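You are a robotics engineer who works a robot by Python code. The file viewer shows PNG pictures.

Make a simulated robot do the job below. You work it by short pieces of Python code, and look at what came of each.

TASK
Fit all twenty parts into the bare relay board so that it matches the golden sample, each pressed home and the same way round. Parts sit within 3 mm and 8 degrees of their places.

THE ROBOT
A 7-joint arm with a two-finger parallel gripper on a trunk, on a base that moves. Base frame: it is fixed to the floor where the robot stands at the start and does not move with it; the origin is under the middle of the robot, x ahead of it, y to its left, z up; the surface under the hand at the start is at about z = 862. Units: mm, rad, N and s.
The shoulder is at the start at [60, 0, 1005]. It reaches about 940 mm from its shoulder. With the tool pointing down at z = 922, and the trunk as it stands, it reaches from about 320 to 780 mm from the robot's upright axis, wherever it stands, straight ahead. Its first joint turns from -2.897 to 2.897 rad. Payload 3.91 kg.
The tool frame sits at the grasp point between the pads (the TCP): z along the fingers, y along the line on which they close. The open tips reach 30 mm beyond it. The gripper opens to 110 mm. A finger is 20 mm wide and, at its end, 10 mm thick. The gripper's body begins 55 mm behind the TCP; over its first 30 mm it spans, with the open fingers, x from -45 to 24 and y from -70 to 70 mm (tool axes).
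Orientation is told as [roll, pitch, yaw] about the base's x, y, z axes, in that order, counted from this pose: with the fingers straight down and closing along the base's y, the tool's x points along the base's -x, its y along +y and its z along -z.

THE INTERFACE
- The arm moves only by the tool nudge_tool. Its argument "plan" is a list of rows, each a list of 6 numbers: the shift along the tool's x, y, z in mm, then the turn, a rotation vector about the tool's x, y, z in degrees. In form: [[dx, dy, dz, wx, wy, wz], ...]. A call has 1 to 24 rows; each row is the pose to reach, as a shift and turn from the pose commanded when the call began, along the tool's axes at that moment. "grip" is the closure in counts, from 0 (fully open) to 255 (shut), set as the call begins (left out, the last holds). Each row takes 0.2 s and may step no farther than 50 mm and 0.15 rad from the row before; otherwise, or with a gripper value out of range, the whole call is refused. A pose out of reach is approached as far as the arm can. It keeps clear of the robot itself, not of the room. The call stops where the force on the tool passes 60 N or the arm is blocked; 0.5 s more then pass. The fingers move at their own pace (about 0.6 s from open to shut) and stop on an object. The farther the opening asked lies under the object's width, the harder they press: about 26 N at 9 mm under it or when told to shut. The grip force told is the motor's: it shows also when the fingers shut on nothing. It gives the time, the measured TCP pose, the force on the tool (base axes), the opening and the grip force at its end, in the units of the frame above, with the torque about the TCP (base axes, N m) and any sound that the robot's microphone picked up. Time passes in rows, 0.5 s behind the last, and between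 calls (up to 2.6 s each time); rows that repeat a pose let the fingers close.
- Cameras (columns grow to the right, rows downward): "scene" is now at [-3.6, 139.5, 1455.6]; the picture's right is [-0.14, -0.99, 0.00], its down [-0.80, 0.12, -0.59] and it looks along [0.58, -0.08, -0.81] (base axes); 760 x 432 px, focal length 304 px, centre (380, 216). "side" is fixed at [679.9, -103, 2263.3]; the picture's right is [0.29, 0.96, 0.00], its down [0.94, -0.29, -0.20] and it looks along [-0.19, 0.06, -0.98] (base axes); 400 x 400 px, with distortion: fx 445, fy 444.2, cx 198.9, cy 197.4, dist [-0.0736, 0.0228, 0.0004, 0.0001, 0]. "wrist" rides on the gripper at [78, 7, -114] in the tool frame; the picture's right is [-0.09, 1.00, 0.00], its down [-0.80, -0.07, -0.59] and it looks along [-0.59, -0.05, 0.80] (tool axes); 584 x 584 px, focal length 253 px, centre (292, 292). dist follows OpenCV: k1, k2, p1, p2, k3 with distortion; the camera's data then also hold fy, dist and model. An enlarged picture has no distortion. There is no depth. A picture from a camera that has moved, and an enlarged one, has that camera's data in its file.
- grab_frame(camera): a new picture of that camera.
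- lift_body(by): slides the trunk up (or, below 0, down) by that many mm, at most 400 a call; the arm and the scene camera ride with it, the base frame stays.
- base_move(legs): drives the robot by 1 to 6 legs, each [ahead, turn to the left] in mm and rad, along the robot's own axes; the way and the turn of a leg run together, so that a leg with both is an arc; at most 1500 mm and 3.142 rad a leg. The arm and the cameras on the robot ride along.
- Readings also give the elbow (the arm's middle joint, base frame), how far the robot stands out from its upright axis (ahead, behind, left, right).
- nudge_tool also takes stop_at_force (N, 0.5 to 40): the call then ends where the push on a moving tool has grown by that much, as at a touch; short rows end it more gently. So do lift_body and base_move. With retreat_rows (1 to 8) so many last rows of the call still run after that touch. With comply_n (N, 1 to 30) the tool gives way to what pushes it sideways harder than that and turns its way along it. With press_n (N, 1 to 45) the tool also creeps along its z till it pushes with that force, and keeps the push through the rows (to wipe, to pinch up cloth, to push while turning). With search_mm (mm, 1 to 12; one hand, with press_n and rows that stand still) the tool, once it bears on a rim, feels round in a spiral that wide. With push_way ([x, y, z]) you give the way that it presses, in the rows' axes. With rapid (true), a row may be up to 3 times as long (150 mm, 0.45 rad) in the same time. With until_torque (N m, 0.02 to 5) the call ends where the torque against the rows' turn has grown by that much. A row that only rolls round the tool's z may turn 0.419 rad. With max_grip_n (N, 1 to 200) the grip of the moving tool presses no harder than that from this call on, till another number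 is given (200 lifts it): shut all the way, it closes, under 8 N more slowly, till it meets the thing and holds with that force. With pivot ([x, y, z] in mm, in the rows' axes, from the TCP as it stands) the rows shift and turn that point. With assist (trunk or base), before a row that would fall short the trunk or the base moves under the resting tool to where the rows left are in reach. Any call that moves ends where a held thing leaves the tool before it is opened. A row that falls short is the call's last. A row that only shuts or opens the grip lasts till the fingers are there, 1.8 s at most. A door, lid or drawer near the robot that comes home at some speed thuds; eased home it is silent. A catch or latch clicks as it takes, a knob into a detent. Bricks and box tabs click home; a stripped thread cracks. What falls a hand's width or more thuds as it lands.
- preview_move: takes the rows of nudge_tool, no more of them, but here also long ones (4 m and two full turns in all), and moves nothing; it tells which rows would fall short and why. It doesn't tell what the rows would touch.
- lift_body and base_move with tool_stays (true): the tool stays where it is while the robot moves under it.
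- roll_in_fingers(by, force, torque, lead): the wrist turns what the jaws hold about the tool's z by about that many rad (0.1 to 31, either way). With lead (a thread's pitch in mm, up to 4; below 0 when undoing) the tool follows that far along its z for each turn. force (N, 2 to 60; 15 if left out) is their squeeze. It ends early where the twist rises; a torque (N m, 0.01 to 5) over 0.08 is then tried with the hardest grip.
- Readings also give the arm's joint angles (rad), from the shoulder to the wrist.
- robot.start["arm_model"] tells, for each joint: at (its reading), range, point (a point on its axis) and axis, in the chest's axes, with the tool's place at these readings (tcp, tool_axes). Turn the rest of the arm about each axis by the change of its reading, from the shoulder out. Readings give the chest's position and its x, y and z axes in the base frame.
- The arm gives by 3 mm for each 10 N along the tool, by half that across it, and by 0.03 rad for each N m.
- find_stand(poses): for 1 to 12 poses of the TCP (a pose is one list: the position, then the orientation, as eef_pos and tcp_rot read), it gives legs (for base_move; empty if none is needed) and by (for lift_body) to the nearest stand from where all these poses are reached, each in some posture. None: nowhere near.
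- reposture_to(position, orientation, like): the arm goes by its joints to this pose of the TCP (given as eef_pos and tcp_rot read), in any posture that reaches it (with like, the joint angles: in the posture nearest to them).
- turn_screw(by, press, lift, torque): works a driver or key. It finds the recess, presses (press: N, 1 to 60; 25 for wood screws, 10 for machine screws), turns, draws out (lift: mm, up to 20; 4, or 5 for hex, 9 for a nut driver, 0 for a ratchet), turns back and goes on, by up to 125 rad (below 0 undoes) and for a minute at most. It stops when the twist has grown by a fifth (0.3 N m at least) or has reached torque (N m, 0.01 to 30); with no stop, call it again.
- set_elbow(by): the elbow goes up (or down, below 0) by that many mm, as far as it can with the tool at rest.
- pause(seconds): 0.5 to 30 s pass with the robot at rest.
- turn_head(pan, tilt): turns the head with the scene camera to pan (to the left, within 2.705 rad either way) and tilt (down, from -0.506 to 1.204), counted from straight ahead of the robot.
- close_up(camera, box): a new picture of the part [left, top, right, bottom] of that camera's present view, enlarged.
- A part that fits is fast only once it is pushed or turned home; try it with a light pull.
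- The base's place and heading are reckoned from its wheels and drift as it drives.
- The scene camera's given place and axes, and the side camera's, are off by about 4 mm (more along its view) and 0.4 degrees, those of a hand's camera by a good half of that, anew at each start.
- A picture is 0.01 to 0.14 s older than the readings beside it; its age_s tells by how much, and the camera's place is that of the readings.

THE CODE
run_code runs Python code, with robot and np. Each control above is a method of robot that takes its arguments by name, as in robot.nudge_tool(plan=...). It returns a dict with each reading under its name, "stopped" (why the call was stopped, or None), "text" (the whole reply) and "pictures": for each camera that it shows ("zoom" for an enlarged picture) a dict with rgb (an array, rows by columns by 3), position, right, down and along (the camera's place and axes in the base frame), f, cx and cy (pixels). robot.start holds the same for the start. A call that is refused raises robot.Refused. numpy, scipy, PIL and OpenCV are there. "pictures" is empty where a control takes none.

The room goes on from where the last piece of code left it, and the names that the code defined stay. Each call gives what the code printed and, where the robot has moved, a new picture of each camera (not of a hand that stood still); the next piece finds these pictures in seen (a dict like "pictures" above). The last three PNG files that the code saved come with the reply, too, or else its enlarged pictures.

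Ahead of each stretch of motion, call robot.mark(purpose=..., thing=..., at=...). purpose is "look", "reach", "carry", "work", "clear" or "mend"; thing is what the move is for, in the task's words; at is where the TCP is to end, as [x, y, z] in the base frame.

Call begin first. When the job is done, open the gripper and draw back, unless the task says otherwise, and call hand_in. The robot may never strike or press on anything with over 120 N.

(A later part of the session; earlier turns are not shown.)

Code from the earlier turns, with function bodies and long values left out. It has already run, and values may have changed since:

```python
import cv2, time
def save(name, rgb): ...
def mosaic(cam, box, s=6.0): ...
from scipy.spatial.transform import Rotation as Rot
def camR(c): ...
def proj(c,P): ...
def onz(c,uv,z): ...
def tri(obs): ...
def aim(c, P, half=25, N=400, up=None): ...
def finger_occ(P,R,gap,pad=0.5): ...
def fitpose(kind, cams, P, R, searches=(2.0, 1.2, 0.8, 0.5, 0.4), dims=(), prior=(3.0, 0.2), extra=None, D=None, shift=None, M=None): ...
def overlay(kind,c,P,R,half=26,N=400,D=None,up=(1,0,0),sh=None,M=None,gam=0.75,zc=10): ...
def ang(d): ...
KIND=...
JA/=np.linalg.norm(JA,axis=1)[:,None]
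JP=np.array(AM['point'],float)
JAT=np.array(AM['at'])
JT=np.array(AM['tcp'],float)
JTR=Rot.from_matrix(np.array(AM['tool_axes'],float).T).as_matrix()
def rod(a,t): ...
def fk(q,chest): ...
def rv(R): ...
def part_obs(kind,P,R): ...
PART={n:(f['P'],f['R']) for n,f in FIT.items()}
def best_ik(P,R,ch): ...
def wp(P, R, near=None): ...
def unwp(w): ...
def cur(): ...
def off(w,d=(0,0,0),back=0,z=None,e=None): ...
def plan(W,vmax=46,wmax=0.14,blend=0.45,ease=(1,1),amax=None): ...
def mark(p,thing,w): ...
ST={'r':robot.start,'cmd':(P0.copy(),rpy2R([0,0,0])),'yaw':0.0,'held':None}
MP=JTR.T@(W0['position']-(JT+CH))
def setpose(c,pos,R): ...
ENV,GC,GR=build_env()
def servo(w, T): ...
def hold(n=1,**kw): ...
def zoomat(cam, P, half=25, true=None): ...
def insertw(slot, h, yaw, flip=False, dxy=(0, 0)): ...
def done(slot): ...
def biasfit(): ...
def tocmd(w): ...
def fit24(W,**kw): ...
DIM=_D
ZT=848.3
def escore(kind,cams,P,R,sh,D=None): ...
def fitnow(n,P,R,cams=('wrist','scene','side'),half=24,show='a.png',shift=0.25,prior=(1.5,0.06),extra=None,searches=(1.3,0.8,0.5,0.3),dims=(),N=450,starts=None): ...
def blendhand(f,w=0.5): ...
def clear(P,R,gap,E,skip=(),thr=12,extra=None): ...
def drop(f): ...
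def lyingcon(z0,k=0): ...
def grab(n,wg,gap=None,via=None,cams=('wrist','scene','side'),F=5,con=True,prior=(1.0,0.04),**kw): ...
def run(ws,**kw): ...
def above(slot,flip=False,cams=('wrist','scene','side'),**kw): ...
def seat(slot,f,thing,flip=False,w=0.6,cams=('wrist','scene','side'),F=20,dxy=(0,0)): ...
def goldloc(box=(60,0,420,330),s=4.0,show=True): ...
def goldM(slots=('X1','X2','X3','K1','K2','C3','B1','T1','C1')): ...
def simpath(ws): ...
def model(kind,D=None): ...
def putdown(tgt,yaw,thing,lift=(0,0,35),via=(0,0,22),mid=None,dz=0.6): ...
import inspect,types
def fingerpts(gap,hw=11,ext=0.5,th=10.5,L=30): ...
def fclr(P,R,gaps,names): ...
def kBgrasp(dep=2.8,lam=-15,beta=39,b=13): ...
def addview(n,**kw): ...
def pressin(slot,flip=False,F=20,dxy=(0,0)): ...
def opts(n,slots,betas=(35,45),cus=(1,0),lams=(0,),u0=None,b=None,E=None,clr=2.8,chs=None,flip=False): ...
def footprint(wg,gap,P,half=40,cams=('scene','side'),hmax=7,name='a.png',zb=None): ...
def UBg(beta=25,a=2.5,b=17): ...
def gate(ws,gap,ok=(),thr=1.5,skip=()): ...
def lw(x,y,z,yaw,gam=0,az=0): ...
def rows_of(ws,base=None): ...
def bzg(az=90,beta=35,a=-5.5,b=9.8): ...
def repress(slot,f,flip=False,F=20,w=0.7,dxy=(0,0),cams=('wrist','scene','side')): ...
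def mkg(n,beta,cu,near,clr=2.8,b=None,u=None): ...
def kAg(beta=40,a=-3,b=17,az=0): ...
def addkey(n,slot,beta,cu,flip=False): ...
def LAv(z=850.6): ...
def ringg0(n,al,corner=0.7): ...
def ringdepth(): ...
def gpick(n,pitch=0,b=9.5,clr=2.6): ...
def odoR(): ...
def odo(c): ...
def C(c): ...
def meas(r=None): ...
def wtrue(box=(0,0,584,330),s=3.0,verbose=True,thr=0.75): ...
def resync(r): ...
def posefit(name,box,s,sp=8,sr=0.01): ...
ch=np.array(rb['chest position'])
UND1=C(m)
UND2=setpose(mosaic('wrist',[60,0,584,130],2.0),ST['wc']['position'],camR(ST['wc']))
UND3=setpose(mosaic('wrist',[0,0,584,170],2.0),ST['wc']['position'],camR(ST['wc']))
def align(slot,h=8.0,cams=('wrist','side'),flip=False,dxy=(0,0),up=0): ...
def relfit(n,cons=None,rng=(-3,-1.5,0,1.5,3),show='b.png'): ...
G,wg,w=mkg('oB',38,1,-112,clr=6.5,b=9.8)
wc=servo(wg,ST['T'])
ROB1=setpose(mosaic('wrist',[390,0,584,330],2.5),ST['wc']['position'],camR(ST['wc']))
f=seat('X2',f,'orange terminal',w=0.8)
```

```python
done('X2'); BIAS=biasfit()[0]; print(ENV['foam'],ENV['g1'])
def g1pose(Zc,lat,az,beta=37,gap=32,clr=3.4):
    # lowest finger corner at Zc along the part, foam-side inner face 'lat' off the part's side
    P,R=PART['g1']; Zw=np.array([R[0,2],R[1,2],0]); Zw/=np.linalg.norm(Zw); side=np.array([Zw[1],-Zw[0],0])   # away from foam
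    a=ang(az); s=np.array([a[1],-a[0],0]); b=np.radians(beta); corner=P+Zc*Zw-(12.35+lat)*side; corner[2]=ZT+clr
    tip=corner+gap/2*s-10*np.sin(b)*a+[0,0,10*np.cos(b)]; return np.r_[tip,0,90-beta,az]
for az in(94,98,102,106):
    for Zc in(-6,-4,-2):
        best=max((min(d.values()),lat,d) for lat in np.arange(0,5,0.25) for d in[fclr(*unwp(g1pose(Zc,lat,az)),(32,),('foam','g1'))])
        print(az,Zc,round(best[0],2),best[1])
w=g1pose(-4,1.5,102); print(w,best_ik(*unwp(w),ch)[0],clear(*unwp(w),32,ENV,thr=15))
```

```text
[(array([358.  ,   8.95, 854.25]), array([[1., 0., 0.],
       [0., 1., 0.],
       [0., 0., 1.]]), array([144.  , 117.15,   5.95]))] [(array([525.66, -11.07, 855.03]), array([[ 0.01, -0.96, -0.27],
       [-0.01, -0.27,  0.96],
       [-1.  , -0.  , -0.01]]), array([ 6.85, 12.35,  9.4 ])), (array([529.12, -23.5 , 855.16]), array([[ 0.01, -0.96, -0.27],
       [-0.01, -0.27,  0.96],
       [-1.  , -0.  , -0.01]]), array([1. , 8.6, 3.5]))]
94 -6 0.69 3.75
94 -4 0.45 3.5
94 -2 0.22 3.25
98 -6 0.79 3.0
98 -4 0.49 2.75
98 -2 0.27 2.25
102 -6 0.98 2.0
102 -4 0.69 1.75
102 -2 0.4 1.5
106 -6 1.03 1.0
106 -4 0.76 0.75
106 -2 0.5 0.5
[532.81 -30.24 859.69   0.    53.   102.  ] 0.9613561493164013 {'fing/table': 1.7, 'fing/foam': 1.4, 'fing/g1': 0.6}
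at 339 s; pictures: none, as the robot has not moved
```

```python
for Zc in(-16,-14,-12):
    best=max((min(d.values()),lat,d) for lat in np.arange(-3,5,0.25) for d in[fclr(*unwp(g1pose(Zc,lat,101)),(32,),('foam','g1'))]); print(Zc,round(best[0],2),best[1])
wA=g1pose(-15,1.75,101); c=cur(); a=off(c,(0,0,20),back=10)
W=[a,off(a,(8,15,30)),lw(420,-70,945,95,12,90),tocmd(off(wA,(-12,10,52))),tocmd(off(wA,(0,0,22)))]
ws,rp=fit24(W)
if gate(ws,20,ok=('X2','board'),thr=3):
    mark('clear','orange terminal',a); r=hold(1,gap=20)
    mark('reach','green terminal',wA); r=run(ws[:4],rapid=rp); r=run(ws[4:],rapid=rp,gap=32); wtrue(); P0g=PART['g1']; f=relfit('g1',lambda P,R,D:[R[2,2]/0.003,R[2,1]/0.003],show='a.png')
```

```text
-16 2.29 3.5
-14 2.02 3.25
-12 1.77 3.0
16 {'fing/X2': (0.6, 0)} (0.64, 13, 6) every row is in reach
t 339.8 tip [ 251.9 -208.7  876. ] [  0.6 -37.9  90. ] F [0.1, -0.5, 0.7] gap 19.9 gf 0.1 | err [-2.4  0.6  0.8] [-0.   0.1  0.1] |  ['mean force: [0.29, -0.81, -0.35]']
t 341.1 tip [ 303.  -163.8  935.9] [  0.6 -24.4  91.2] F [0.0, -0.9, -0.3] gap 19.9 gf 0.0 | err [-2.5  1.  -0.5] [ 0.1  0.  -0.2] |  []
t 344.0 tip [533.1 -40.9 882.3] [  0.2  52.8 101. ] F [-0.1, 1.1, 0.1] gap 31.8 gf 0.0 | err [0.4 0.4 0.9] [ 0.1  0.2 -0.2] |  []
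holes 4 slots 3 rms 0.59 true tip [535.49 -41.7  881.05   0.32  52.87 100.9 ] true-expected [ 1.4  -0.67  0.08  0.06  0.05  0.03] true-cmd [ 2.46 -0.52 -0.73  0.32 -0.13 -0.1 ]
g1 rel dP [-0.31  0.06  1.31] [ 0.38  0.29 -0.2 ] [0.06] [0.04 0.1  0.36 0.18 0.16 0.15]
at 344 s; pictures: scene, wrist, side, a.png
```

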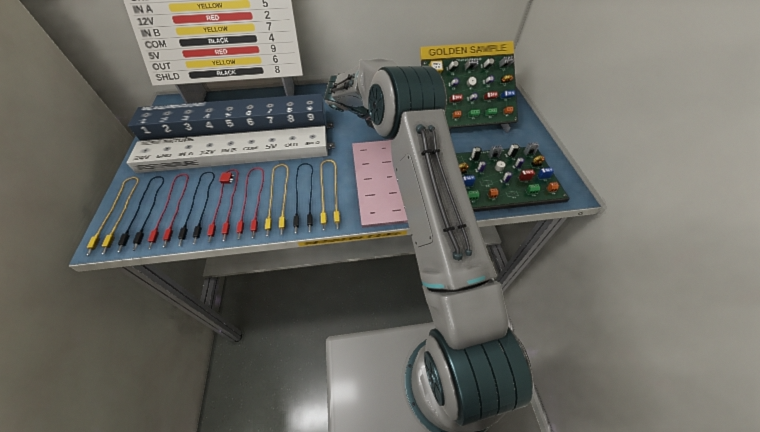

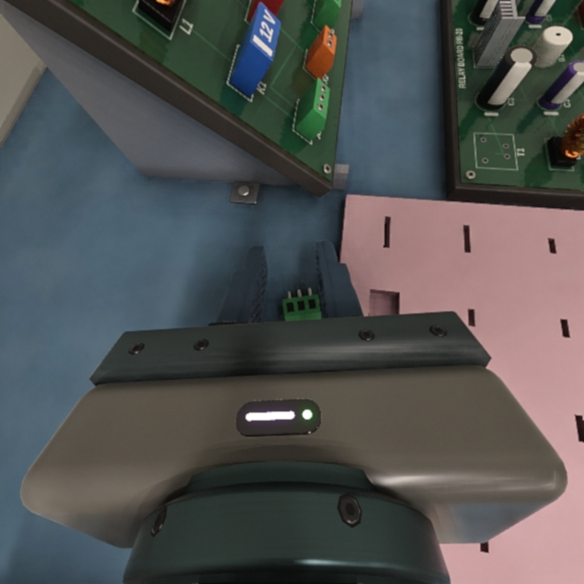

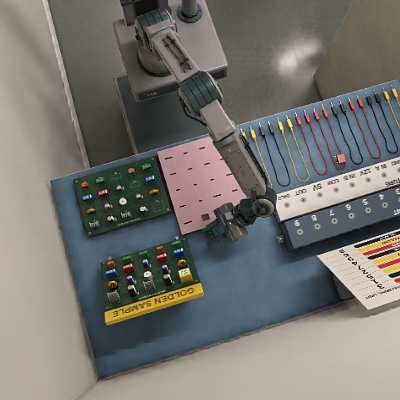

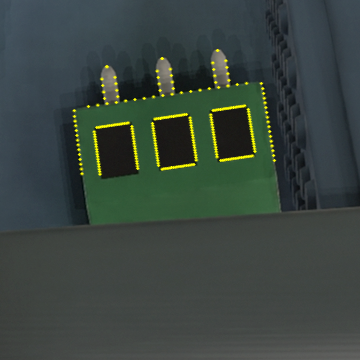

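```python
wA=g1pose(-17,3.2,101); wA2=g1pose(-12,2.9,101); print(fclr(*unwp(wA),(32,),('foam','g1','table')),fclr(*unwp(wA2),(32,),('foam','g1','table')))
w1_=servo(wA,ST['T']); w2_=servo(wA2,ST['T']); r=run(plan([off(w1_,(0,0,12)),off(w1_,(0,0,2)),w2_],vmax=5),stop_at_force=3); wtrue()
print(fclr(*ST['T'],(32,),('foam','g1','table')),wp(*ST['T'])-wA2); f=relfit('g1',lambda P,R,D:[R[2,2]/0.003,R[2,1]/0.003],rng=(-1,0,1),show='a.png')
```

```text
{'foam': np.float64(2.8862932112015405), 'g1': np.float64(2.2019447870921875), 'table': np.float64(1.6004569783765419)} {'foam': np.float64(1.862594897216115), 'g1': np.float64(1.674516460754618), 'table': np.float64(1.6004569783765419)}
t 346.0 tip [530.9 -38.5 861.1] [ -0.6  52.9 100.7] F [-0.4, 0.1, 0.0] gap 31.8 gf 0.0 | err [-0.2 -0.4  0.8] [ 0.2 -0.1 -0.1] |  []
holes 4 slots 3 rms 0.56 true tip [533.56 -38.86 861.18  -0.5   52.94 100.76] true-expected [ 0.12 -0.07  0.94 -0.03  0.02 -0.05] true-cmd [ 2.55 -0.59  0.45 -0.18 -0.19 -0.34]
{'foam': np.float64(2.176472359284099), 'g1': np.float64(1.9314226865234339), 'table': np.float64(2.958211328444577)} [ 0.01 -0.23  1.49 -0.5  -0.06 -0.24]
g1 rel dP [-0.29  0.16  1.31] [ 0.36  0.29 -0.08] [0.06] [0.04 0.08 0.26 0.15 0.16 0.15]
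at 346 s; pictures: scene, wrist, side, a.png
```

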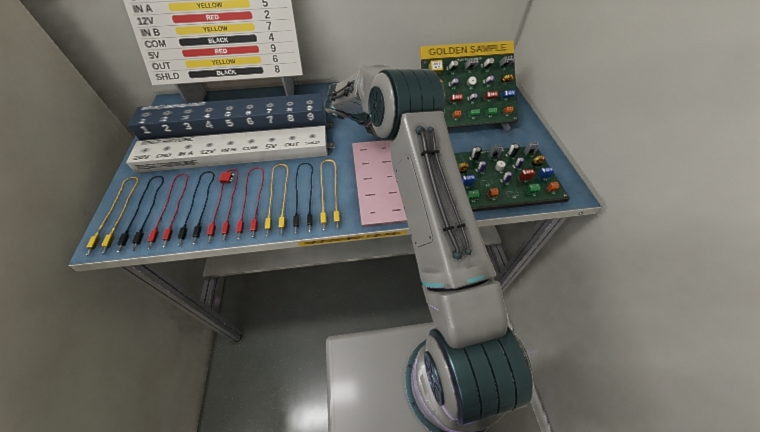

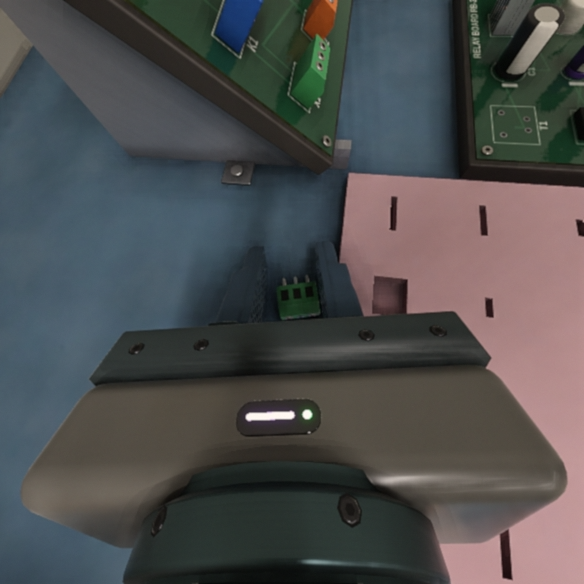

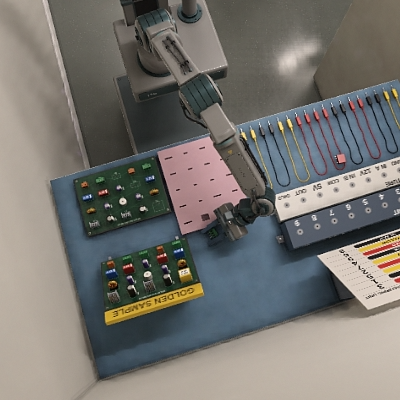

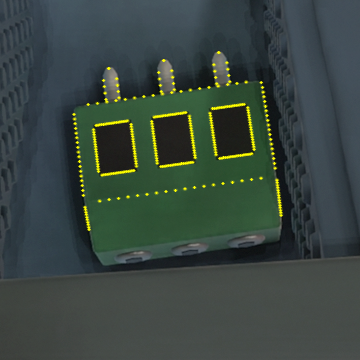

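```python
path=[g1pose(*p,101) for p in[(-9,2.6),(-6.5,2.3),(-4,2.0),(-3.3,0.5),(-2,-1.5),(-1,-4),(0,-7),(0.5,-10),(1,-12)]]
print([round(fclr(*unwp(w),(32,),('foam',))['foam'],1) for w in path])
mark('work','green terminal',path[-1]); r=run([servo(w,ST['T']) for w in path],stop_at_force=6); wtrue()
P,R=PART['g1']; s=np.array([np.sin(np.radians(101)),-np.cos(np.radians(101)),0]); Rn=rod((0,0,1),np.radians(-4))@R; PART['g1']=(P+12*s,Rn)
f=fitnow('g1',*PART['g1'],cams=('wrist','side'),half=24,N=380,prior=(3,0.15),extra=lyingcon(855.15),searches=(2.5,1.5,0.8,0.5,0.3),starts=[(0,0,0),(2,0,0),(-2,0,0),(0,0,5),(0,0,-5)])
```

```text
[np.float64(1.4), np.float64(1.0), np.float64(0.6), np.float64(1.8), np.float64(3.4), np.float64(5.5), np.float64(8.0), np.float64(10.7), np.float64(12.4)]
t 348.1 tip [541.4 -21.2 858.9] [  0.5  53.2 101.7] F [0.2, 0.9, -0.2] gap 31.9 gf 0.1 | err [-0.4  0.4 -0.3] [-0.1  0.2  0.1] |  []
holes 4 slots 3 rms 0.55 true tip [544.06 -21.27 858.92   0.6   53.25 101.61] true-expected [-0.59  0.3  -0.22  0.03  0.02 -0.05] true-cmd [ 2.37  0.11 -0.19  0.42  0.07  0.27]
g1 P [539.83 -16.01 855.35] dP [-0.13  1.82  0.23] dR [ 0.46  0.26 -0.17] med [0.09, 0.12] [383, 347] sd [0.02 0.05 0.14 0.12 0.18 0.16] sh [-0.01 -0.03] {}
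at 348 s; pictures: scene, wrist, side, a.png
```

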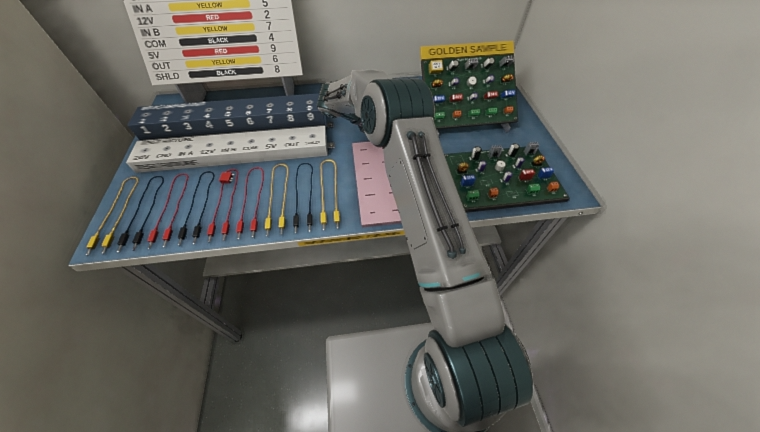

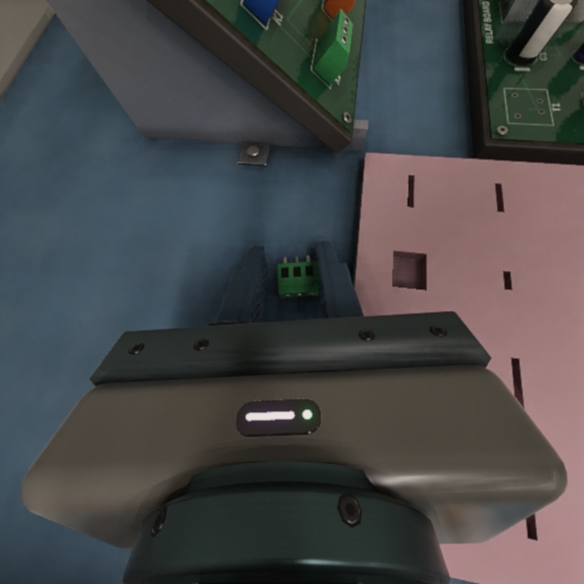

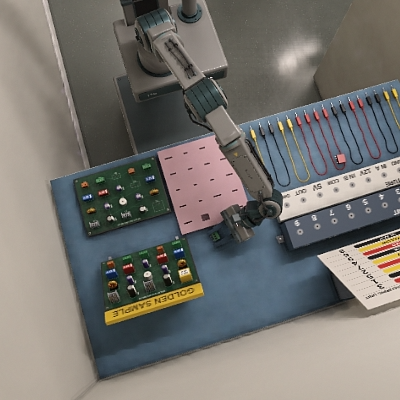

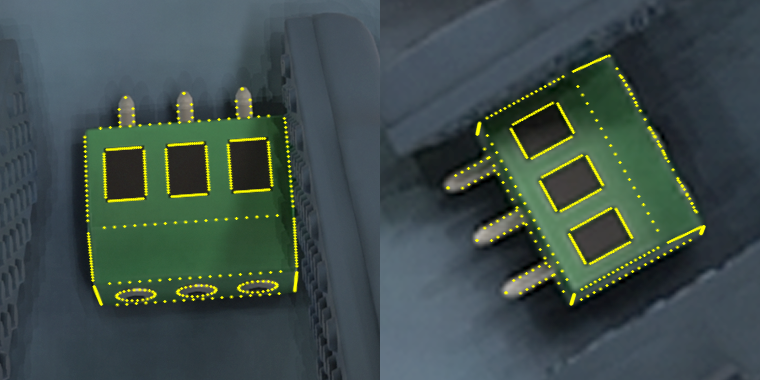

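```python
PART['g1']=(f['P'],f['R']); ENV['g1']=part_obs('g',*PART['g1']); G,wg,w=mkg('g1',36.5,1,101,clr=3.4,b=9.3); print(wg,fclr(*unwp(wg),(32,),('foam','table')))
wc=servo(wg,ST['T']); c=cur(); dlt=wc[:3]-c[:3]; lat=(dlt@s)*s; mark('reach','green terminal',wg)
f=grab('g1',wg,via=off(c,0.8*lat+0.2*(dlt-lat)),F=4,cams=('wrist','side'))
if f:
    w1=insertw('X3',11,0); print(w1,clear(*unwp(insertw('X3',0,0)),30,ENV,thr=12))
    W=[off(cur(),(0,0,50)),lw(400,-120,945,52,22,130),tocmd(off(w1,(3,5,46))),tocmd(w1)]
    ws,rp=fit24(W)
    if gate(ws,24,ok=('table','board'),thr=3):
        mark('carry','green terminal',insertw('X3',0,0)); r=run(ws,rapid=rp); print(r['joint angles'],r['elbow']); f=above('X3')
```

```text
[538.    -6.89 859.92  -0.06  53.56 101.31] {'foam': np.float64(6.0789868316640545), 'table': np.float64(1.762191463940212)}
t 349.7 tip [538.2  -8.5 860.4] [ -0.3  53.4 100.9] F [0.6, 0.3, 0.0] gap 31.8 gf 0.0 | err [ 2.7 -1.5  0.3] [ 0.1  0.1 -0.2] |  []
  (resync position)
t 350.3 tip [538.2  -8.4 860.3] [ -0.3  53.4 100.9] F [-0.7, -0.3, 0.4] gap 23.7 gf 26.3 | err [ 0.   0.1 -0.1] [ 0.1  0.1 -0.2] |  ['mean force: [0.25, -0.19, 0.02]']
holes 4 slots 3 rms 0.63 true tip [539.64  -7.94 859.14  -0.26  53.44 100.95] true-expected [-0.23 -0.6   1.01 -0.02  0.01  0.01] true-cmd [ 1.28  0.58 -1.32  0.22 -0.06 -0.09]
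g1 P [540.92 -15.5  855.92] dP [1.09 0.51 0.58] dR [ 0.92 -0.2  -0.59] med [0.12, 0.07] [228, 278] sd [0.07 0.12 0.28 0.15 0.27 0.28] sh [-0.15 -0.21] {}
in hand [ 1.99  0.22 38.07] [ 0.92 -0.2  -0.59]
[ 253.9  -258.18  883.21   -0.48  -35.76    0.54] {'fing/board': 0.8}
21 {} (0.26, 20, 4) every row is in reach
t 355.0 tip [ 249.8 -256.2  885.8] [ -0.7 -35.8   0.6] F [0.1, -0.8, -0.3] gap 23.7 gf 25.8 | err [-3.9  2.3  0.4] [-0.2  0.  -0.1] |  []
  (resync position)
[1.639, 0.452, 0.958, 2.323, 0.681, 0.113, -1.484] [-114.8, -184.2, 1338.3]
holes 5 slots 1 rms 0.42 true tip [ 251.08 -256.24  883.8    -0.67  -35.82    0.75] true-expected [-0.21 -0.29 -1.18  0.04  0.05  0.03] true-cmd [ 1.25 -0.15 -1.95 -0.19 -0.06  0.21]
g1 P [ 254.2  -256.6   876.08] dP [ 0.01 -0.53 -0.02] dR [-0.49  1.46 -0.01] med [0.06, None, 0.13] [300, 0, 156] sd [0.18 0.03 0.08 0.13 0.23 0.21] sh [0.   0.   0.28 0.06] {}
X3 offset [-2.8   1.4  11.58] tilt/yaw [-0.64  1.39  0.1 ] pin tips [-2.97  1.32  4.58]
at 355 s; pictures: scene, wrist, side, a.png
```

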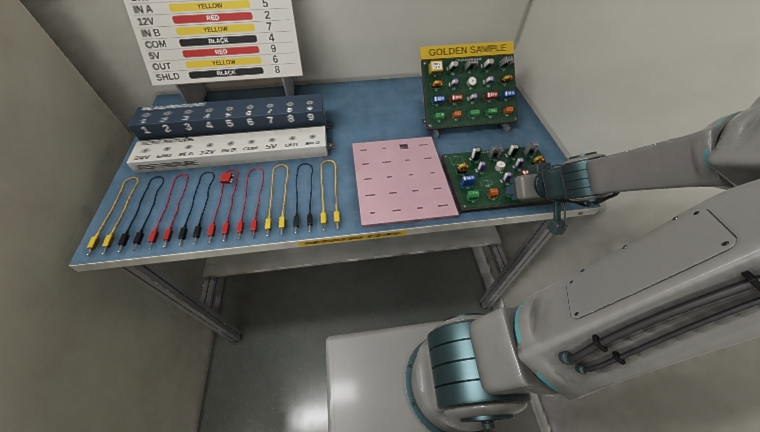

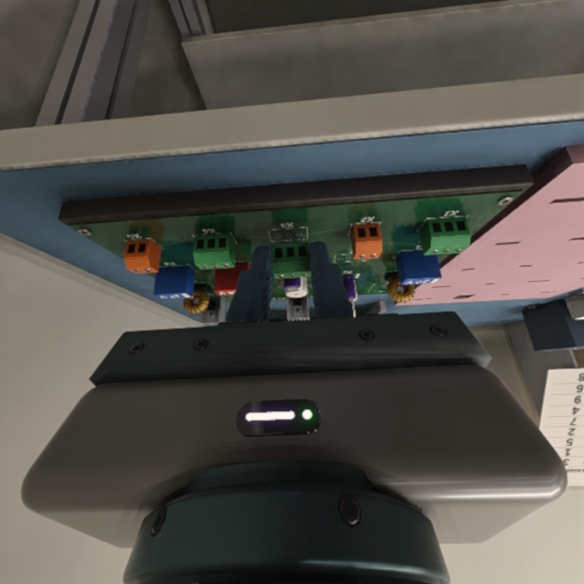

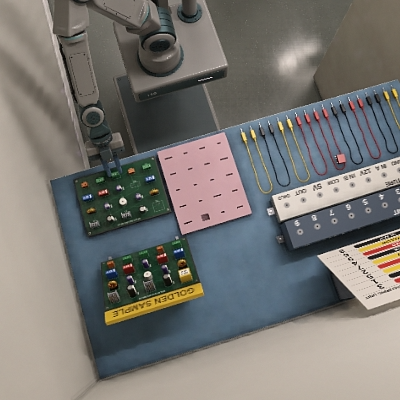

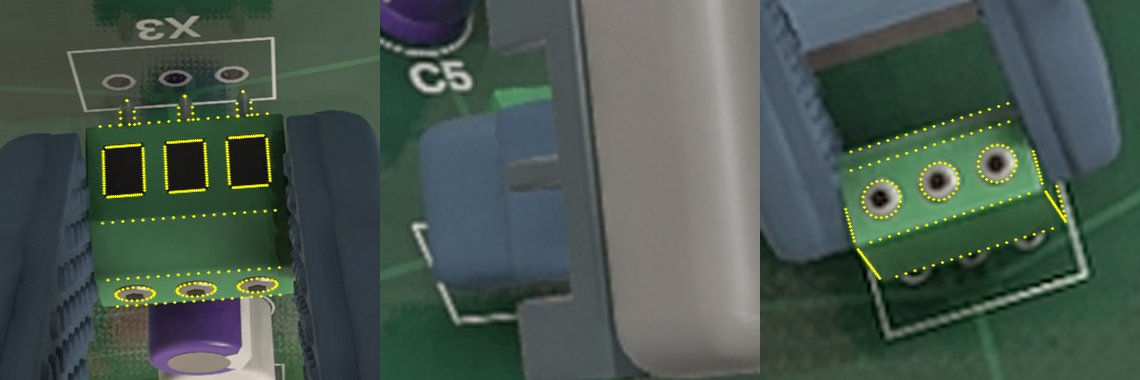

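```python
blendhand(f,0.6); mark('work','green terminal',insertw('X3',0,0)); f=align('X3',8.8); print(fclr(*unwp(insertw('X3',0,0)),(24,),('board',)))
```

```text
t 355.9 tip [ 254.2 -257.9  881.9] [  0.  -36.6   0.3] F [0.1, -0.1, -0.2] gap 23.7 gf 25.2 | err [ 1.7 -0.2 -1. ] [-0.   0.   0.2] |  []
holes 5 slots 0 rms 0.46 true tip [ 255.06 -258.63  880.49    0.06  -36.62    0.41] true-expected [ 1.01  0.08 -0.82  0.08 -0.04  0.04] true-cmd [ 1.87 -0.81 -2.03  0.   -0.04  0.3 ]
g1 P [ 258.06 -258.93  872.83] dP [-0.22 -0.23  0.02] dR [-0.27  1.27 -0.02] med [0.07, 0.11] [301, 154] sd [0.18 0.03 0.08 0.14 0.21 0.21] sh [-0.09  0.02] {}
X3 offset [ 1.06 -0.93  8.33] tilt/yaw [-0.12  1.29  0.17] pin tips [ 0.9  -0.94  1.33]
{'board': np.float64(0.6686620598179616)}
at 356 s; pictures: scene, wrist, side, a.png
```

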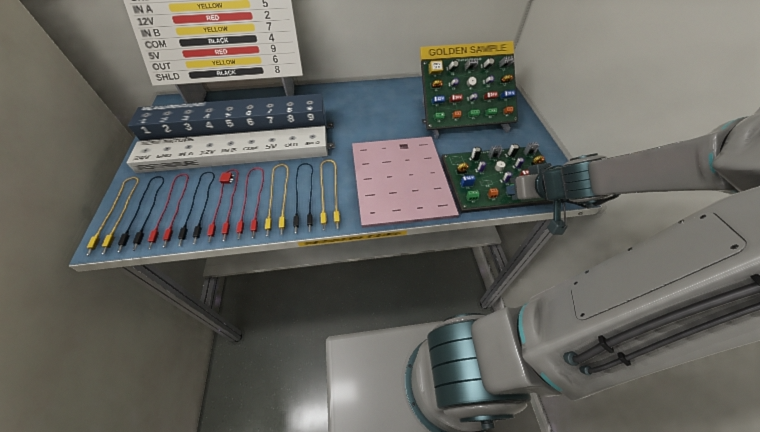

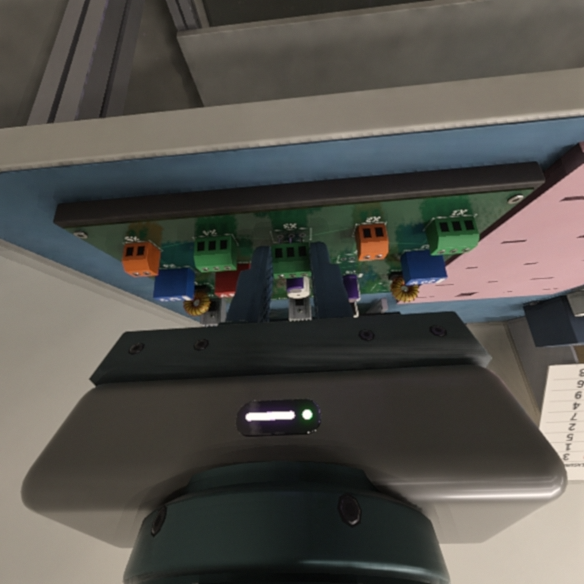

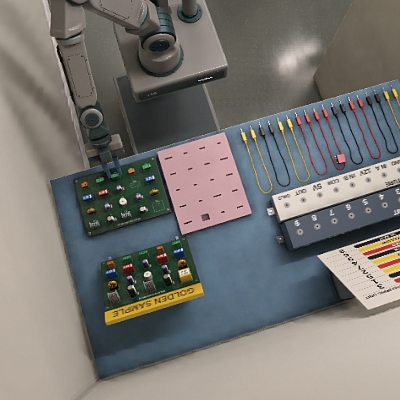

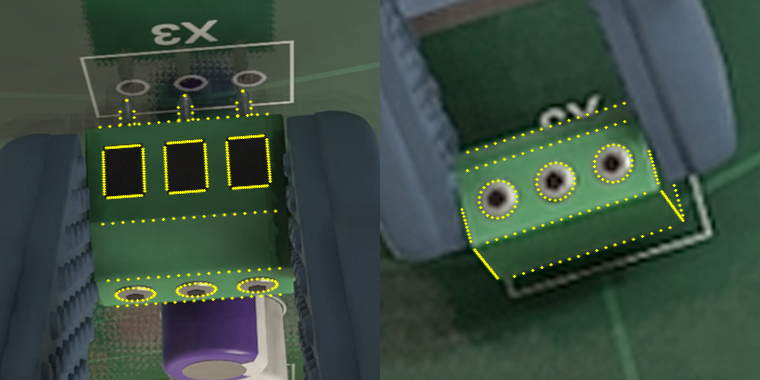

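```python
f=repress('X3',f,w=0.3,cams=('wrist','side'))
```

```text
[-1.27  0.79  0.28 -0.09 -0.4  -0.13]
t 359.1 tip [ 251.9 -258.5  874.2] [ -0.2 -37.2   0.2] F [-1.7, 0.3, 3.9] gap 23.7 gf 26.1 | err [-1.2 -1.5  9.6] [-0.1 -0.2  0.1] | stopped in row 13: the force on the tool changed by as much as was asked; the commanded pose now lies on the row's line, as far along as the tool got ['heard: snap']
holes 0 slots 0 rms 0.00 true tip [ 253.67 -257.91  873.28   -0.14  -37.11    0.29] true-expected [0. 0. 0. 0. 0. 0.] true-cmd [ 1.24 -0.87 -0.97 -0.1  -0.13  0.31]
g1 P [ 257.01 -258.19  865.76] dP [ 0.12 -0.11  0.12] dR [0.1  0.9  0.23] med [0.05, 0.14] [283, 160] sd [0.18 0.03 0.08 0.15 0.21 0.22] sh [0.48 0.02] {}
X3 offset [ 0.01 -0.19  1.26] tilt/yaw [0.01 0.81 0.18] pin tips [-0.09 -0.19 -5.74]
at 359 s; pictures: scene, wrist, side, a.png
```

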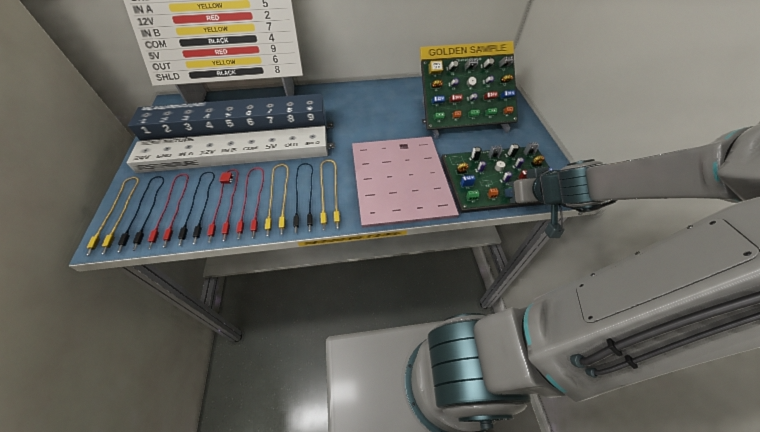

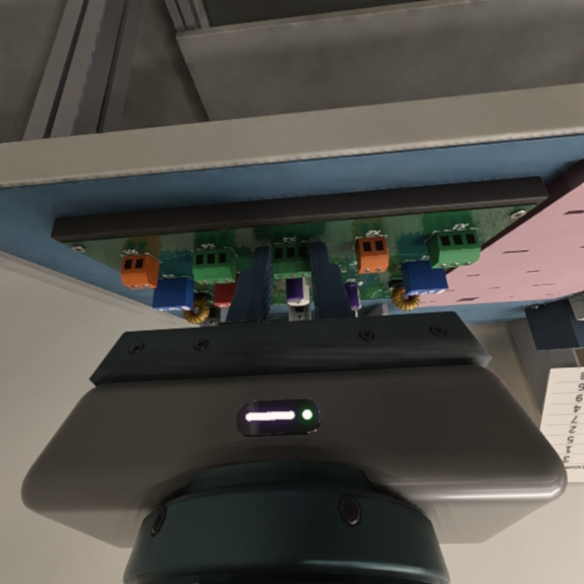

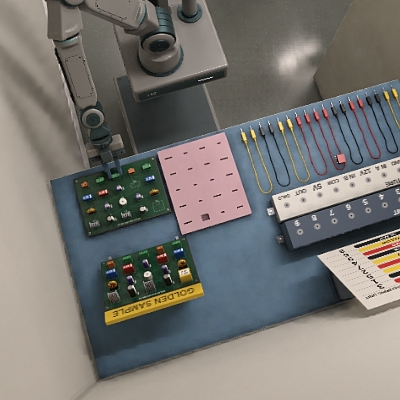

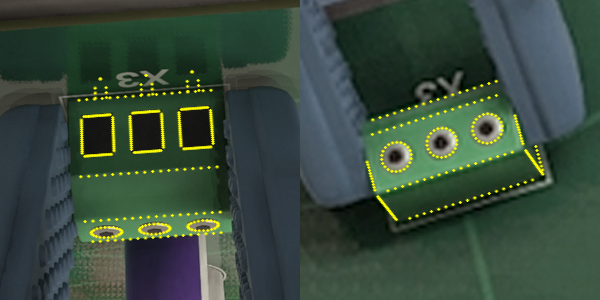

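```python
done('X3')
g=lambda im,p=0.55:np.clip(255*(im/255.)**p,0,255).astype(np.uint8)
print(UND1['rgb'].shape,UND2['rgb'].shape,UND3['rgb'].shape)
def pad(im,w): return np.pad(im,((0,0),(0,w-im.shape[1]),(0,0)))
save('a.png',np.vstack([pad(g(x['rgb']),1168) for x in(UND1,UND2,UND3)]))
m=mosaic('side',[90,0,260,170],5.0); m['name']='side'; SB=C(m); save('b.png',g(m['rgb'],0.7))
print(robot.start['text'])
```

```text
(400, 950, 3) (260, 1048, 3) (340, 1168, 3)
clock: 0.0
eef_pos: [412.0, -10.1, 1100.5]
tcp_rot: [-0.001, 0.0, 0.0]
force: [-0.4, 0.4, 0.0]
wrist_torque: [-0.02, -0.01, -0.02]
finger_gap: 110.0
grasp_force: 0.0
joint angles: [0.0, -0.075, -0.028, 1.986, -0.002, 1.23, -0.026]
elbow: [70.3, -0.4, 1385.8]
trunk travel left (down, up): [-450.0, 160.0]
robot x, y, heading: [0.0, -1.5, 0.0]
stands out: [457.0, 250.0, 258.0, 258.0]
chest position: [0.9, -0.4, 1004.3]
chest axes: [[1.0, 0.0, 0.0], [0.0, 1.0, -0.0001], [0.0, 0.0001, 1.0]]
head pan, tilt: [-0.145, 0.946]
at 359 s; pictures: a.png, b.png
```

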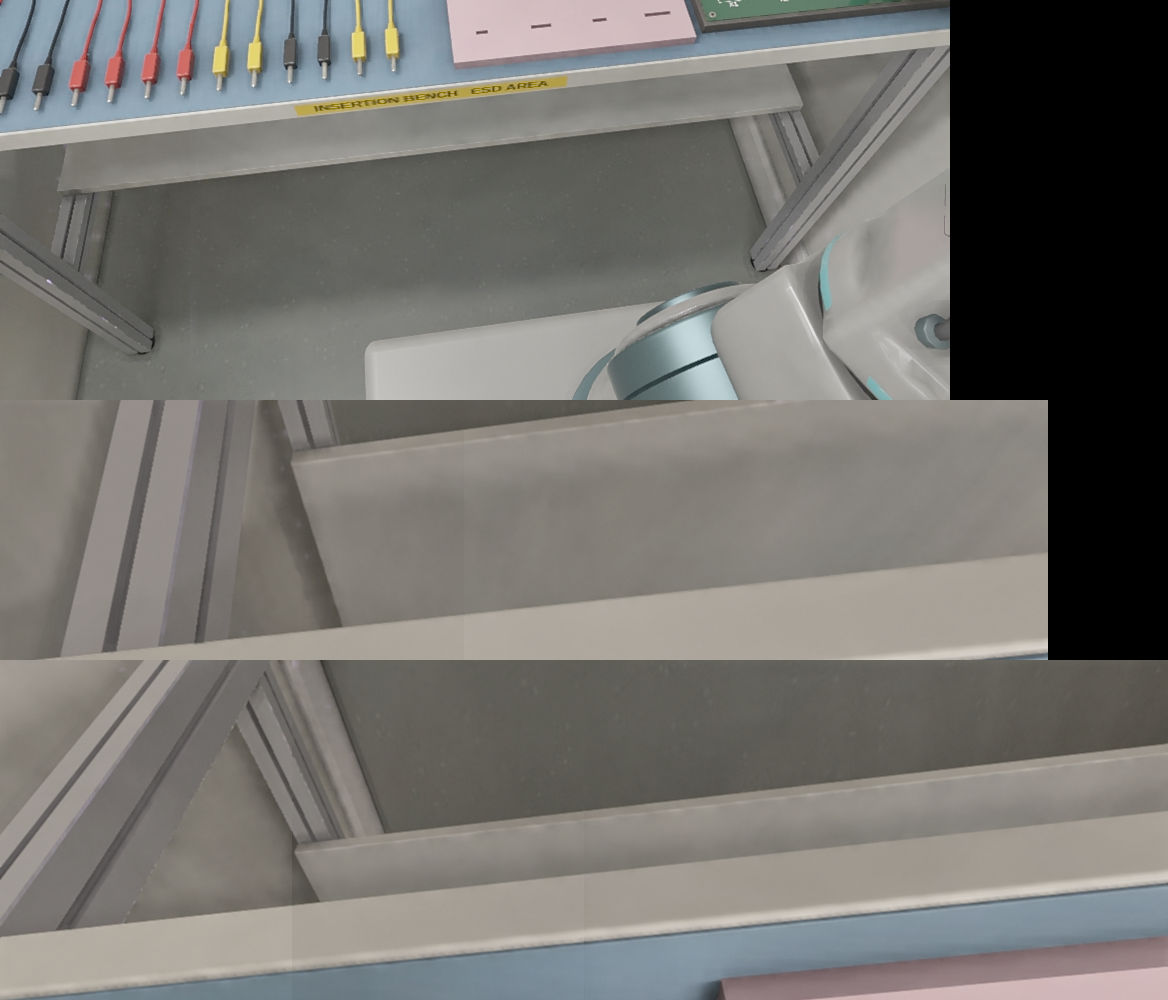

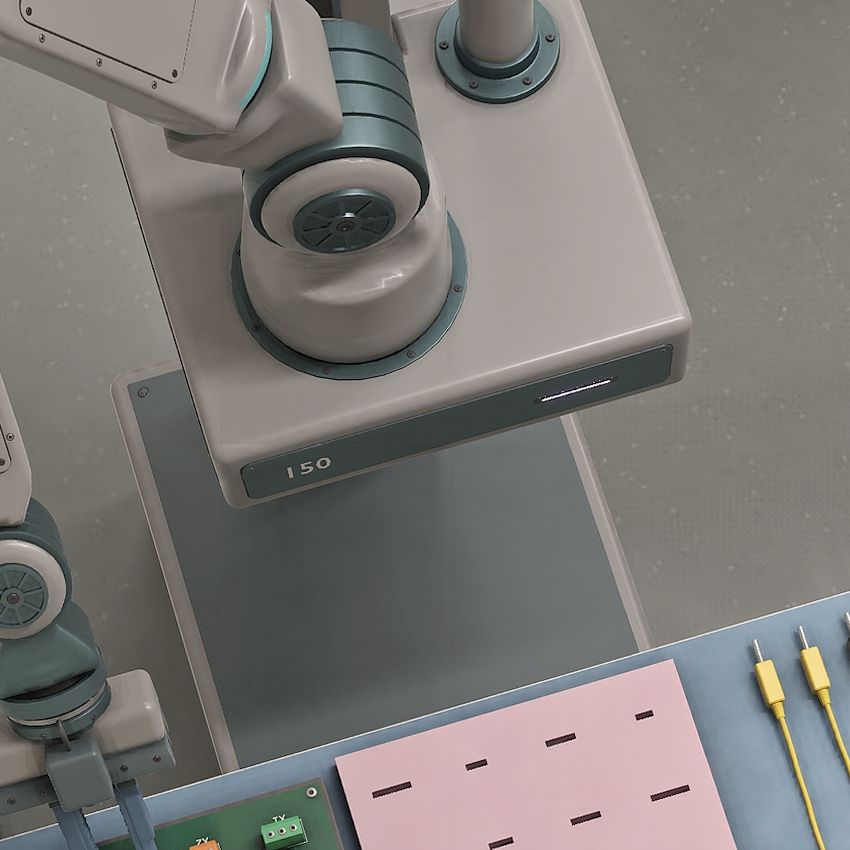

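```python
print(tri([(UND1,(802,104)),(UND2,(293,63)),(UND3,(296,193))]))
print('legs',onz(UND1,(762,268),0),onz(UND1,(145,352),0),'bench edge',onz(UND1,(300,101),ZT),onz(UND1,(800,48),ZT))
# base deck: rear right corner in side view, left edge in side and wrist views
for zb in(150,200,250,300,350):
    print(zb,'side: rear right',onz(SB,(112,380),zb).round(),'right edge',onz(SB,(222,772),zb).round(),'left edge',onz(SB,(650,650),zb).round(),'| wrist: left edge',onz(ROB1,(40,262),zb).round(),'rear left',onz(ROB1,(352,226),zb).round(),'column foot',onz(ROB1,(322,113),zb).round(),onz(ROB1,(352,62),zb).round())
print('platform',[onz(SB,uv,845).round() for uv in[(215,458),(688,318)]])
```

```text
(array([ 397.31, -452.73,  356.89]), [1.9637717153967704, 1.368025093977752, 0.62304663711964])
legs [ 246.19 -433.93    0.  ] [241.98 729.23   0.  ] bench edge [197.79 271.32 848.3 ] [ 195.71 -209.18  848.3 ]
150 side: rear right [-483. -217.  150.] right edge [ -43. -221.  150.] left edge [-40. 224. 150.] | wrist: left edge [-128.  289.  150.] rear left [-521.  290.  150.] column foot [-383.  155.  150.] [-380.  112.  150.]
200 side: rear right [-456. -214.  200.] right edge [ -26. -218.  200.] left edge [-23. 216. 200.] | wrist: left edge [-105.  248.  200.] rear left [-473.  249.  200.] column foot [-344.  123.  200.] [-341.   82.  200.]
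250 side: rear right [-428. -212.  250.] right edge [  -9. -215.  250.] left edge [ -6. 208. 250.] | wrist: left edge [-81. 208. 250.] rear left [-425.  208.  250.] column foot [-304.   91.  250.] [-302.   53.  250.]
300 side: rear right [-400. -209.  300.] right edge [   8. -212.  300.] left edge [ 12. 200. 300.] | wrist: left edge [-58. 167. 300.] rear left [-377.  168.  300.] column foot [-265.   58.  300.] [-262.   23.  300.]
350 side: rear right [-373. -206.  350.] right edge [  26. -210.  350.] left edge [ 29. 193. 350.] | wrist: left edge [-34. 127. 350.] rear left [-329.  127.  350.] column foot [-226.   26.  350.] [-223.   -6.  350.]
platform [array([ -22., -127.,  845.]), array([-26., 215., 845.])]
at 359 s; pictures: none, as the robot has not moved
```

```python
print(JP.round(1),JA.round(2),JAT,JT,JTR,sep='\n')
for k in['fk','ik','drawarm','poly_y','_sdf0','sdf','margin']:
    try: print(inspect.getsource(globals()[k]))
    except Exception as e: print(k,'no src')
q=np.array(ST['r']['joint angles']); o=fk(q,ch); print([np.shape(x) for x in o]); print(ENV['gold'],ENV['stand'],ENV['wall'])
m=mosaic('scene',[490,100,760,260],4.0); m['name']='scene'; ARMV=C(m); m=mosaic('side',[50,0,150,190],5.0); m['name']='side'; ARMS=C(m); save('a.png',g(ARMV['rgb'],0.7)); save('b.png',g(ARMS['rgb'],0.7))
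```

```text
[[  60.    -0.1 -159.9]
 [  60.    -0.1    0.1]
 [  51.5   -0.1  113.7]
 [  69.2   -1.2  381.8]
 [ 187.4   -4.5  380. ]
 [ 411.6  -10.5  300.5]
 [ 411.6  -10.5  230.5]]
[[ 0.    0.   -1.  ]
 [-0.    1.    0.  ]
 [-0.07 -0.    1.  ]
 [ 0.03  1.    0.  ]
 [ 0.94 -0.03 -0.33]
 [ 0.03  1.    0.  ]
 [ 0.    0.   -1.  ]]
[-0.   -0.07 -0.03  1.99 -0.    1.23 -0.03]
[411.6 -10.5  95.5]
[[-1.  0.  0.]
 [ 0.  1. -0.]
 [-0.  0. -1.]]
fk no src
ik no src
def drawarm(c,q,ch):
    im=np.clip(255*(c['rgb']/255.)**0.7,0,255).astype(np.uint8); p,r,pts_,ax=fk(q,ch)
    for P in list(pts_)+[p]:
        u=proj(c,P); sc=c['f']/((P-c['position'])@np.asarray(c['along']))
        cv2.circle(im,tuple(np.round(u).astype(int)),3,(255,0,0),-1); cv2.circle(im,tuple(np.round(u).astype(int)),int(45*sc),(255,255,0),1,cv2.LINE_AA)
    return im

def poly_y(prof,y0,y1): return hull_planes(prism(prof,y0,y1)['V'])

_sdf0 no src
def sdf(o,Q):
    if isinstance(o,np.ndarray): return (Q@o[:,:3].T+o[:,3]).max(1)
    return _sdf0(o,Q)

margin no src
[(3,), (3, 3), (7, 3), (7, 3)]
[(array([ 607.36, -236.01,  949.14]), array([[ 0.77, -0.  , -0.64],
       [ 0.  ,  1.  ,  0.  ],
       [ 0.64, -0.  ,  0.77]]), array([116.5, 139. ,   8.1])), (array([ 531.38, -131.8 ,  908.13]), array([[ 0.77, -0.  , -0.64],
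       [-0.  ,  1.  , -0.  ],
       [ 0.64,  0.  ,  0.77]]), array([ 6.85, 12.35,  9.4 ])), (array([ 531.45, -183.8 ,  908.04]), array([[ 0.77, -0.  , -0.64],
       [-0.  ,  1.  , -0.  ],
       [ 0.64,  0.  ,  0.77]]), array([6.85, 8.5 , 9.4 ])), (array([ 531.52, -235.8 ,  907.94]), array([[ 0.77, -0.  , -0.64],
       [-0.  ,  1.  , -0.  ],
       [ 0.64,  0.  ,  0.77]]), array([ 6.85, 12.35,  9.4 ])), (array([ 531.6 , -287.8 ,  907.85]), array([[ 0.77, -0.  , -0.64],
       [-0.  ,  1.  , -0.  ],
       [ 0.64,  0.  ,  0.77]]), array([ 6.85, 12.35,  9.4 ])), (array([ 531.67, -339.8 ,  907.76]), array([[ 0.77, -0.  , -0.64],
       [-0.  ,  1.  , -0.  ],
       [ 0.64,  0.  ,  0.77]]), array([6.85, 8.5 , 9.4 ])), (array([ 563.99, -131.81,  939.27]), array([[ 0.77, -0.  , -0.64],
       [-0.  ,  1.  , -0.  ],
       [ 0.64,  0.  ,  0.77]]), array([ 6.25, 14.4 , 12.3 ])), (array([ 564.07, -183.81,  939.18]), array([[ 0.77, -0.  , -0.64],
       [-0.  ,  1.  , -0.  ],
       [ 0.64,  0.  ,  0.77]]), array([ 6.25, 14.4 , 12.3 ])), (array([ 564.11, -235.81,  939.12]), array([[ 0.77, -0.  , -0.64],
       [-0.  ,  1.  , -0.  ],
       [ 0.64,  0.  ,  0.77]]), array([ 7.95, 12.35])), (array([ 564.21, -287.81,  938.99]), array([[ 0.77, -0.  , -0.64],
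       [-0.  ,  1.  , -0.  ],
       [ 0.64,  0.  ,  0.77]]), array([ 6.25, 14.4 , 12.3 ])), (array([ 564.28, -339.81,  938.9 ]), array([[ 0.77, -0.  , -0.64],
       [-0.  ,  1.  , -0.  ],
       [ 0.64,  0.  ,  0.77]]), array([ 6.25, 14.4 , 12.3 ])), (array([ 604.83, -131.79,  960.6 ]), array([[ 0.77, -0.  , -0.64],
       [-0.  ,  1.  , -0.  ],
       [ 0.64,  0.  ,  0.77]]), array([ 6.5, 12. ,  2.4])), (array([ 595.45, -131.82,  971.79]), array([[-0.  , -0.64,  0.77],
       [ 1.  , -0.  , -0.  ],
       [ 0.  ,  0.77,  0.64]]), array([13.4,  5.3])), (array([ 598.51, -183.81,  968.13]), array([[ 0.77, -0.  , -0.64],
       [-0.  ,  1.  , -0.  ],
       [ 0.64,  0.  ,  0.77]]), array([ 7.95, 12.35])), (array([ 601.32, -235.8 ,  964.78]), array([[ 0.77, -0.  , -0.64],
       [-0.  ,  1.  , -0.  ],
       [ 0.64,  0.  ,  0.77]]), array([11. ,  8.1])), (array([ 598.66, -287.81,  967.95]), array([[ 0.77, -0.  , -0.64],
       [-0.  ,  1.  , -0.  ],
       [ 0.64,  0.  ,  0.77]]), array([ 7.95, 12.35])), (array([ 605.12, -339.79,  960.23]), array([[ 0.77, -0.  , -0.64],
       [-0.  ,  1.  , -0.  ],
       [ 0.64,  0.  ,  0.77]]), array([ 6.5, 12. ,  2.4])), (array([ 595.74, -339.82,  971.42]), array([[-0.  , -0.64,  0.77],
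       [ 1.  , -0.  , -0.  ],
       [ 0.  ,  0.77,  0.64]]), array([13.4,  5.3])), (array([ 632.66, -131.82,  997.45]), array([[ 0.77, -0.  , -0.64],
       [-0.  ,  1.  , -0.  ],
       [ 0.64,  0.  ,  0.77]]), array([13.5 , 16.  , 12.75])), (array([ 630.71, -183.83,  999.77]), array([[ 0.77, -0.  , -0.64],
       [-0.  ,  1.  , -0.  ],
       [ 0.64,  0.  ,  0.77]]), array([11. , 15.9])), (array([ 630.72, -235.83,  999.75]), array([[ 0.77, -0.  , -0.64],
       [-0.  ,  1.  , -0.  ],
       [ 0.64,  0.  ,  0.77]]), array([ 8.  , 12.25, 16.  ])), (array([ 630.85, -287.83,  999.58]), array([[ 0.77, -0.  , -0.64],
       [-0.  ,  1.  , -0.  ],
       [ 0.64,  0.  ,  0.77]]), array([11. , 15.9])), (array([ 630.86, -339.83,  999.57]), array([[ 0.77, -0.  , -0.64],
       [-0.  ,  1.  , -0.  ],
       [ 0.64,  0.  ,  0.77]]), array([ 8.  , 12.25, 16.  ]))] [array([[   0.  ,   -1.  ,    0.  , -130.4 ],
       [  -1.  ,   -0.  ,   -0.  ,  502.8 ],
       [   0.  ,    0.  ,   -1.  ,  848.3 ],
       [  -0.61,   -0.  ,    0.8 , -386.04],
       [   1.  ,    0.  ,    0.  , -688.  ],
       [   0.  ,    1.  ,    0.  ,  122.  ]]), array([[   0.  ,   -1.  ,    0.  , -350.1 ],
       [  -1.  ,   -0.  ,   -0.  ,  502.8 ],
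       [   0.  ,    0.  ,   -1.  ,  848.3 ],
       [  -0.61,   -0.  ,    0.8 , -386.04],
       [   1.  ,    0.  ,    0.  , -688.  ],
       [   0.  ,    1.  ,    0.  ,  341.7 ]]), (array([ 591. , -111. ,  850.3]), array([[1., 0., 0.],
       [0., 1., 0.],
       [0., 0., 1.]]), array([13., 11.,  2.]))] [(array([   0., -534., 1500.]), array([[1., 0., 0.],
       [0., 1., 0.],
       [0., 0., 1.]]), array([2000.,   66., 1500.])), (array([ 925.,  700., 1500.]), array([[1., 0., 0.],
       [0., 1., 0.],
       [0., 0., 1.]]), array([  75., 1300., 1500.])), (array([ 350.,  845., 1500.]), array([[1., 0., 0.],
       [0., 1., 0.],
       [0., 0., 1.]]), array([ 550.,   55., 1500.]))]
at 359 s; pictures: a.png, b.png
```

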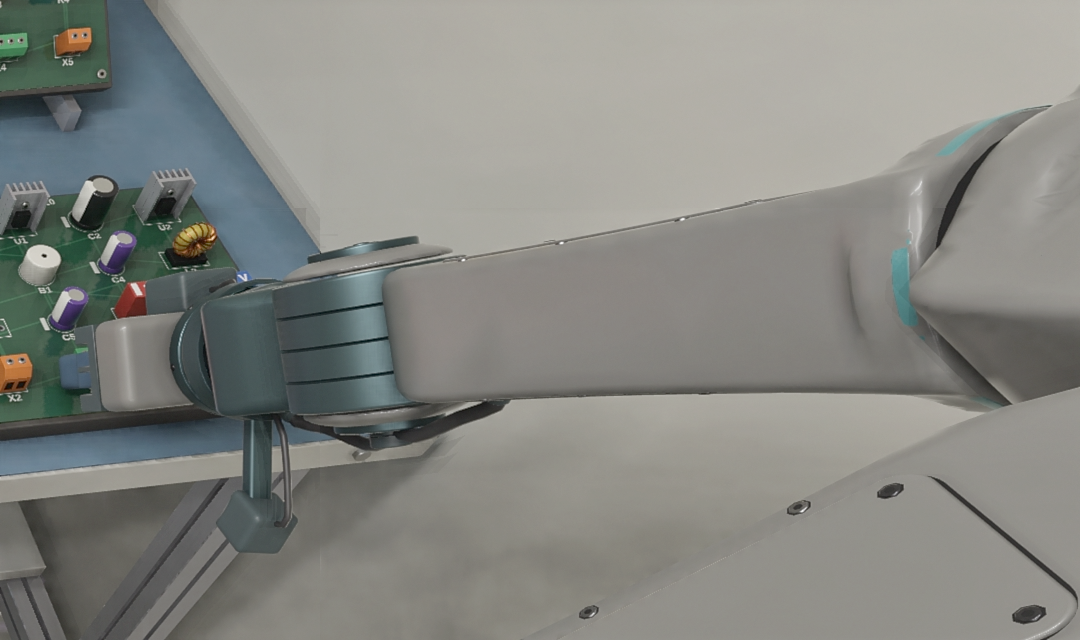

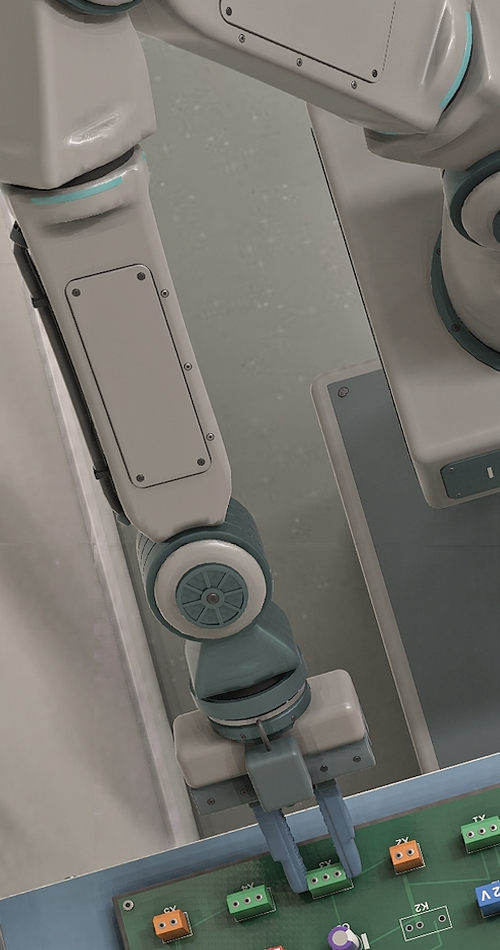

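```python
def drawbox(im,c,P,R,lo,hi,col=(255,255,0)):
    V_=np.array([[x,y,z] for x in(lo[0],hi[0]) for y in(lo[1],hi[1]) for z in(lo[2],hi[2])],float); U=proj(c,P+V_@R.T)
    for i in range(8):
        for b in(1,2,4):
            if not i&b: cv2.line(im,tuple(np.round(U[i]).astype(int)),tuple(np.round(U[i|b]).astype(int)),col,1,cv2.LINE_AA)
def drawring(im,c,ctr,ax,r,col=(0,255,255)):
    a=np.cross(ax,[0.3,0.5,0.8]); a/=np.linalg.norm(a); b=np.cross(ax,a); t=np.linspace(0,2*np.pi,60)[:,None]; cv2.polylines(im,[np.round(proj(c,ctr+r*(np.cos(t)*a+np.sin(t)*b))).astype(np.int32)],False,col,1,cv2.LINE_AA)
T=ST['T']; p,r_,pts_,ax=fk(q,ch); dfk=T[0]-p; print(dfk); w6=T[0]-205*T[1][:,2]
CR=np.array([[-0.09,1,0],[-0.8,-0.07,-0.59],[-0.59,-0.05,0.8]]).T; CR=Rot.from_matrix(CR).as_matrix()
m=mosaic('scene',[505,150,625,250],6.0); m['name']='scene'; HV=C(m); m=mosaic('side',[65,85,140,185],6.0); m['name']='side'; HS=C(m); ims=[]
for c in(HV,HS):
    im=g(c['rgb'],0.7).copy()
    drawbox(im,c,*T,(-24,-56,-102),(24,56,-55)); drawbox(im,c,*T,(-45,-15,-102),(-24,15,-62),(255,128,0))
    drawbox(im,c,T[0]+T[1]@MP,T[1]@CR,(-14,-14,-26),(14,14,0),(255,0,255))
    for z_ in(-105,-135): drawring(im,c,T[0]+z_*T[1][:,2],T[1][:,2],38)
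    for s_ in(-40,40): drawring(im,c,w6+s_*ax[5],ax[5],38,(0,255,0))
    ims.append(im)
save('a.png',cv2.resize(np.hstack(ims),None,fx=1.35,fy=1.35)); print(MP)
```

```text
[ 2.73 -0.81 -0.05]
[  78.49    6.89 -114.41]
at 359 s; pictures: a.png
```

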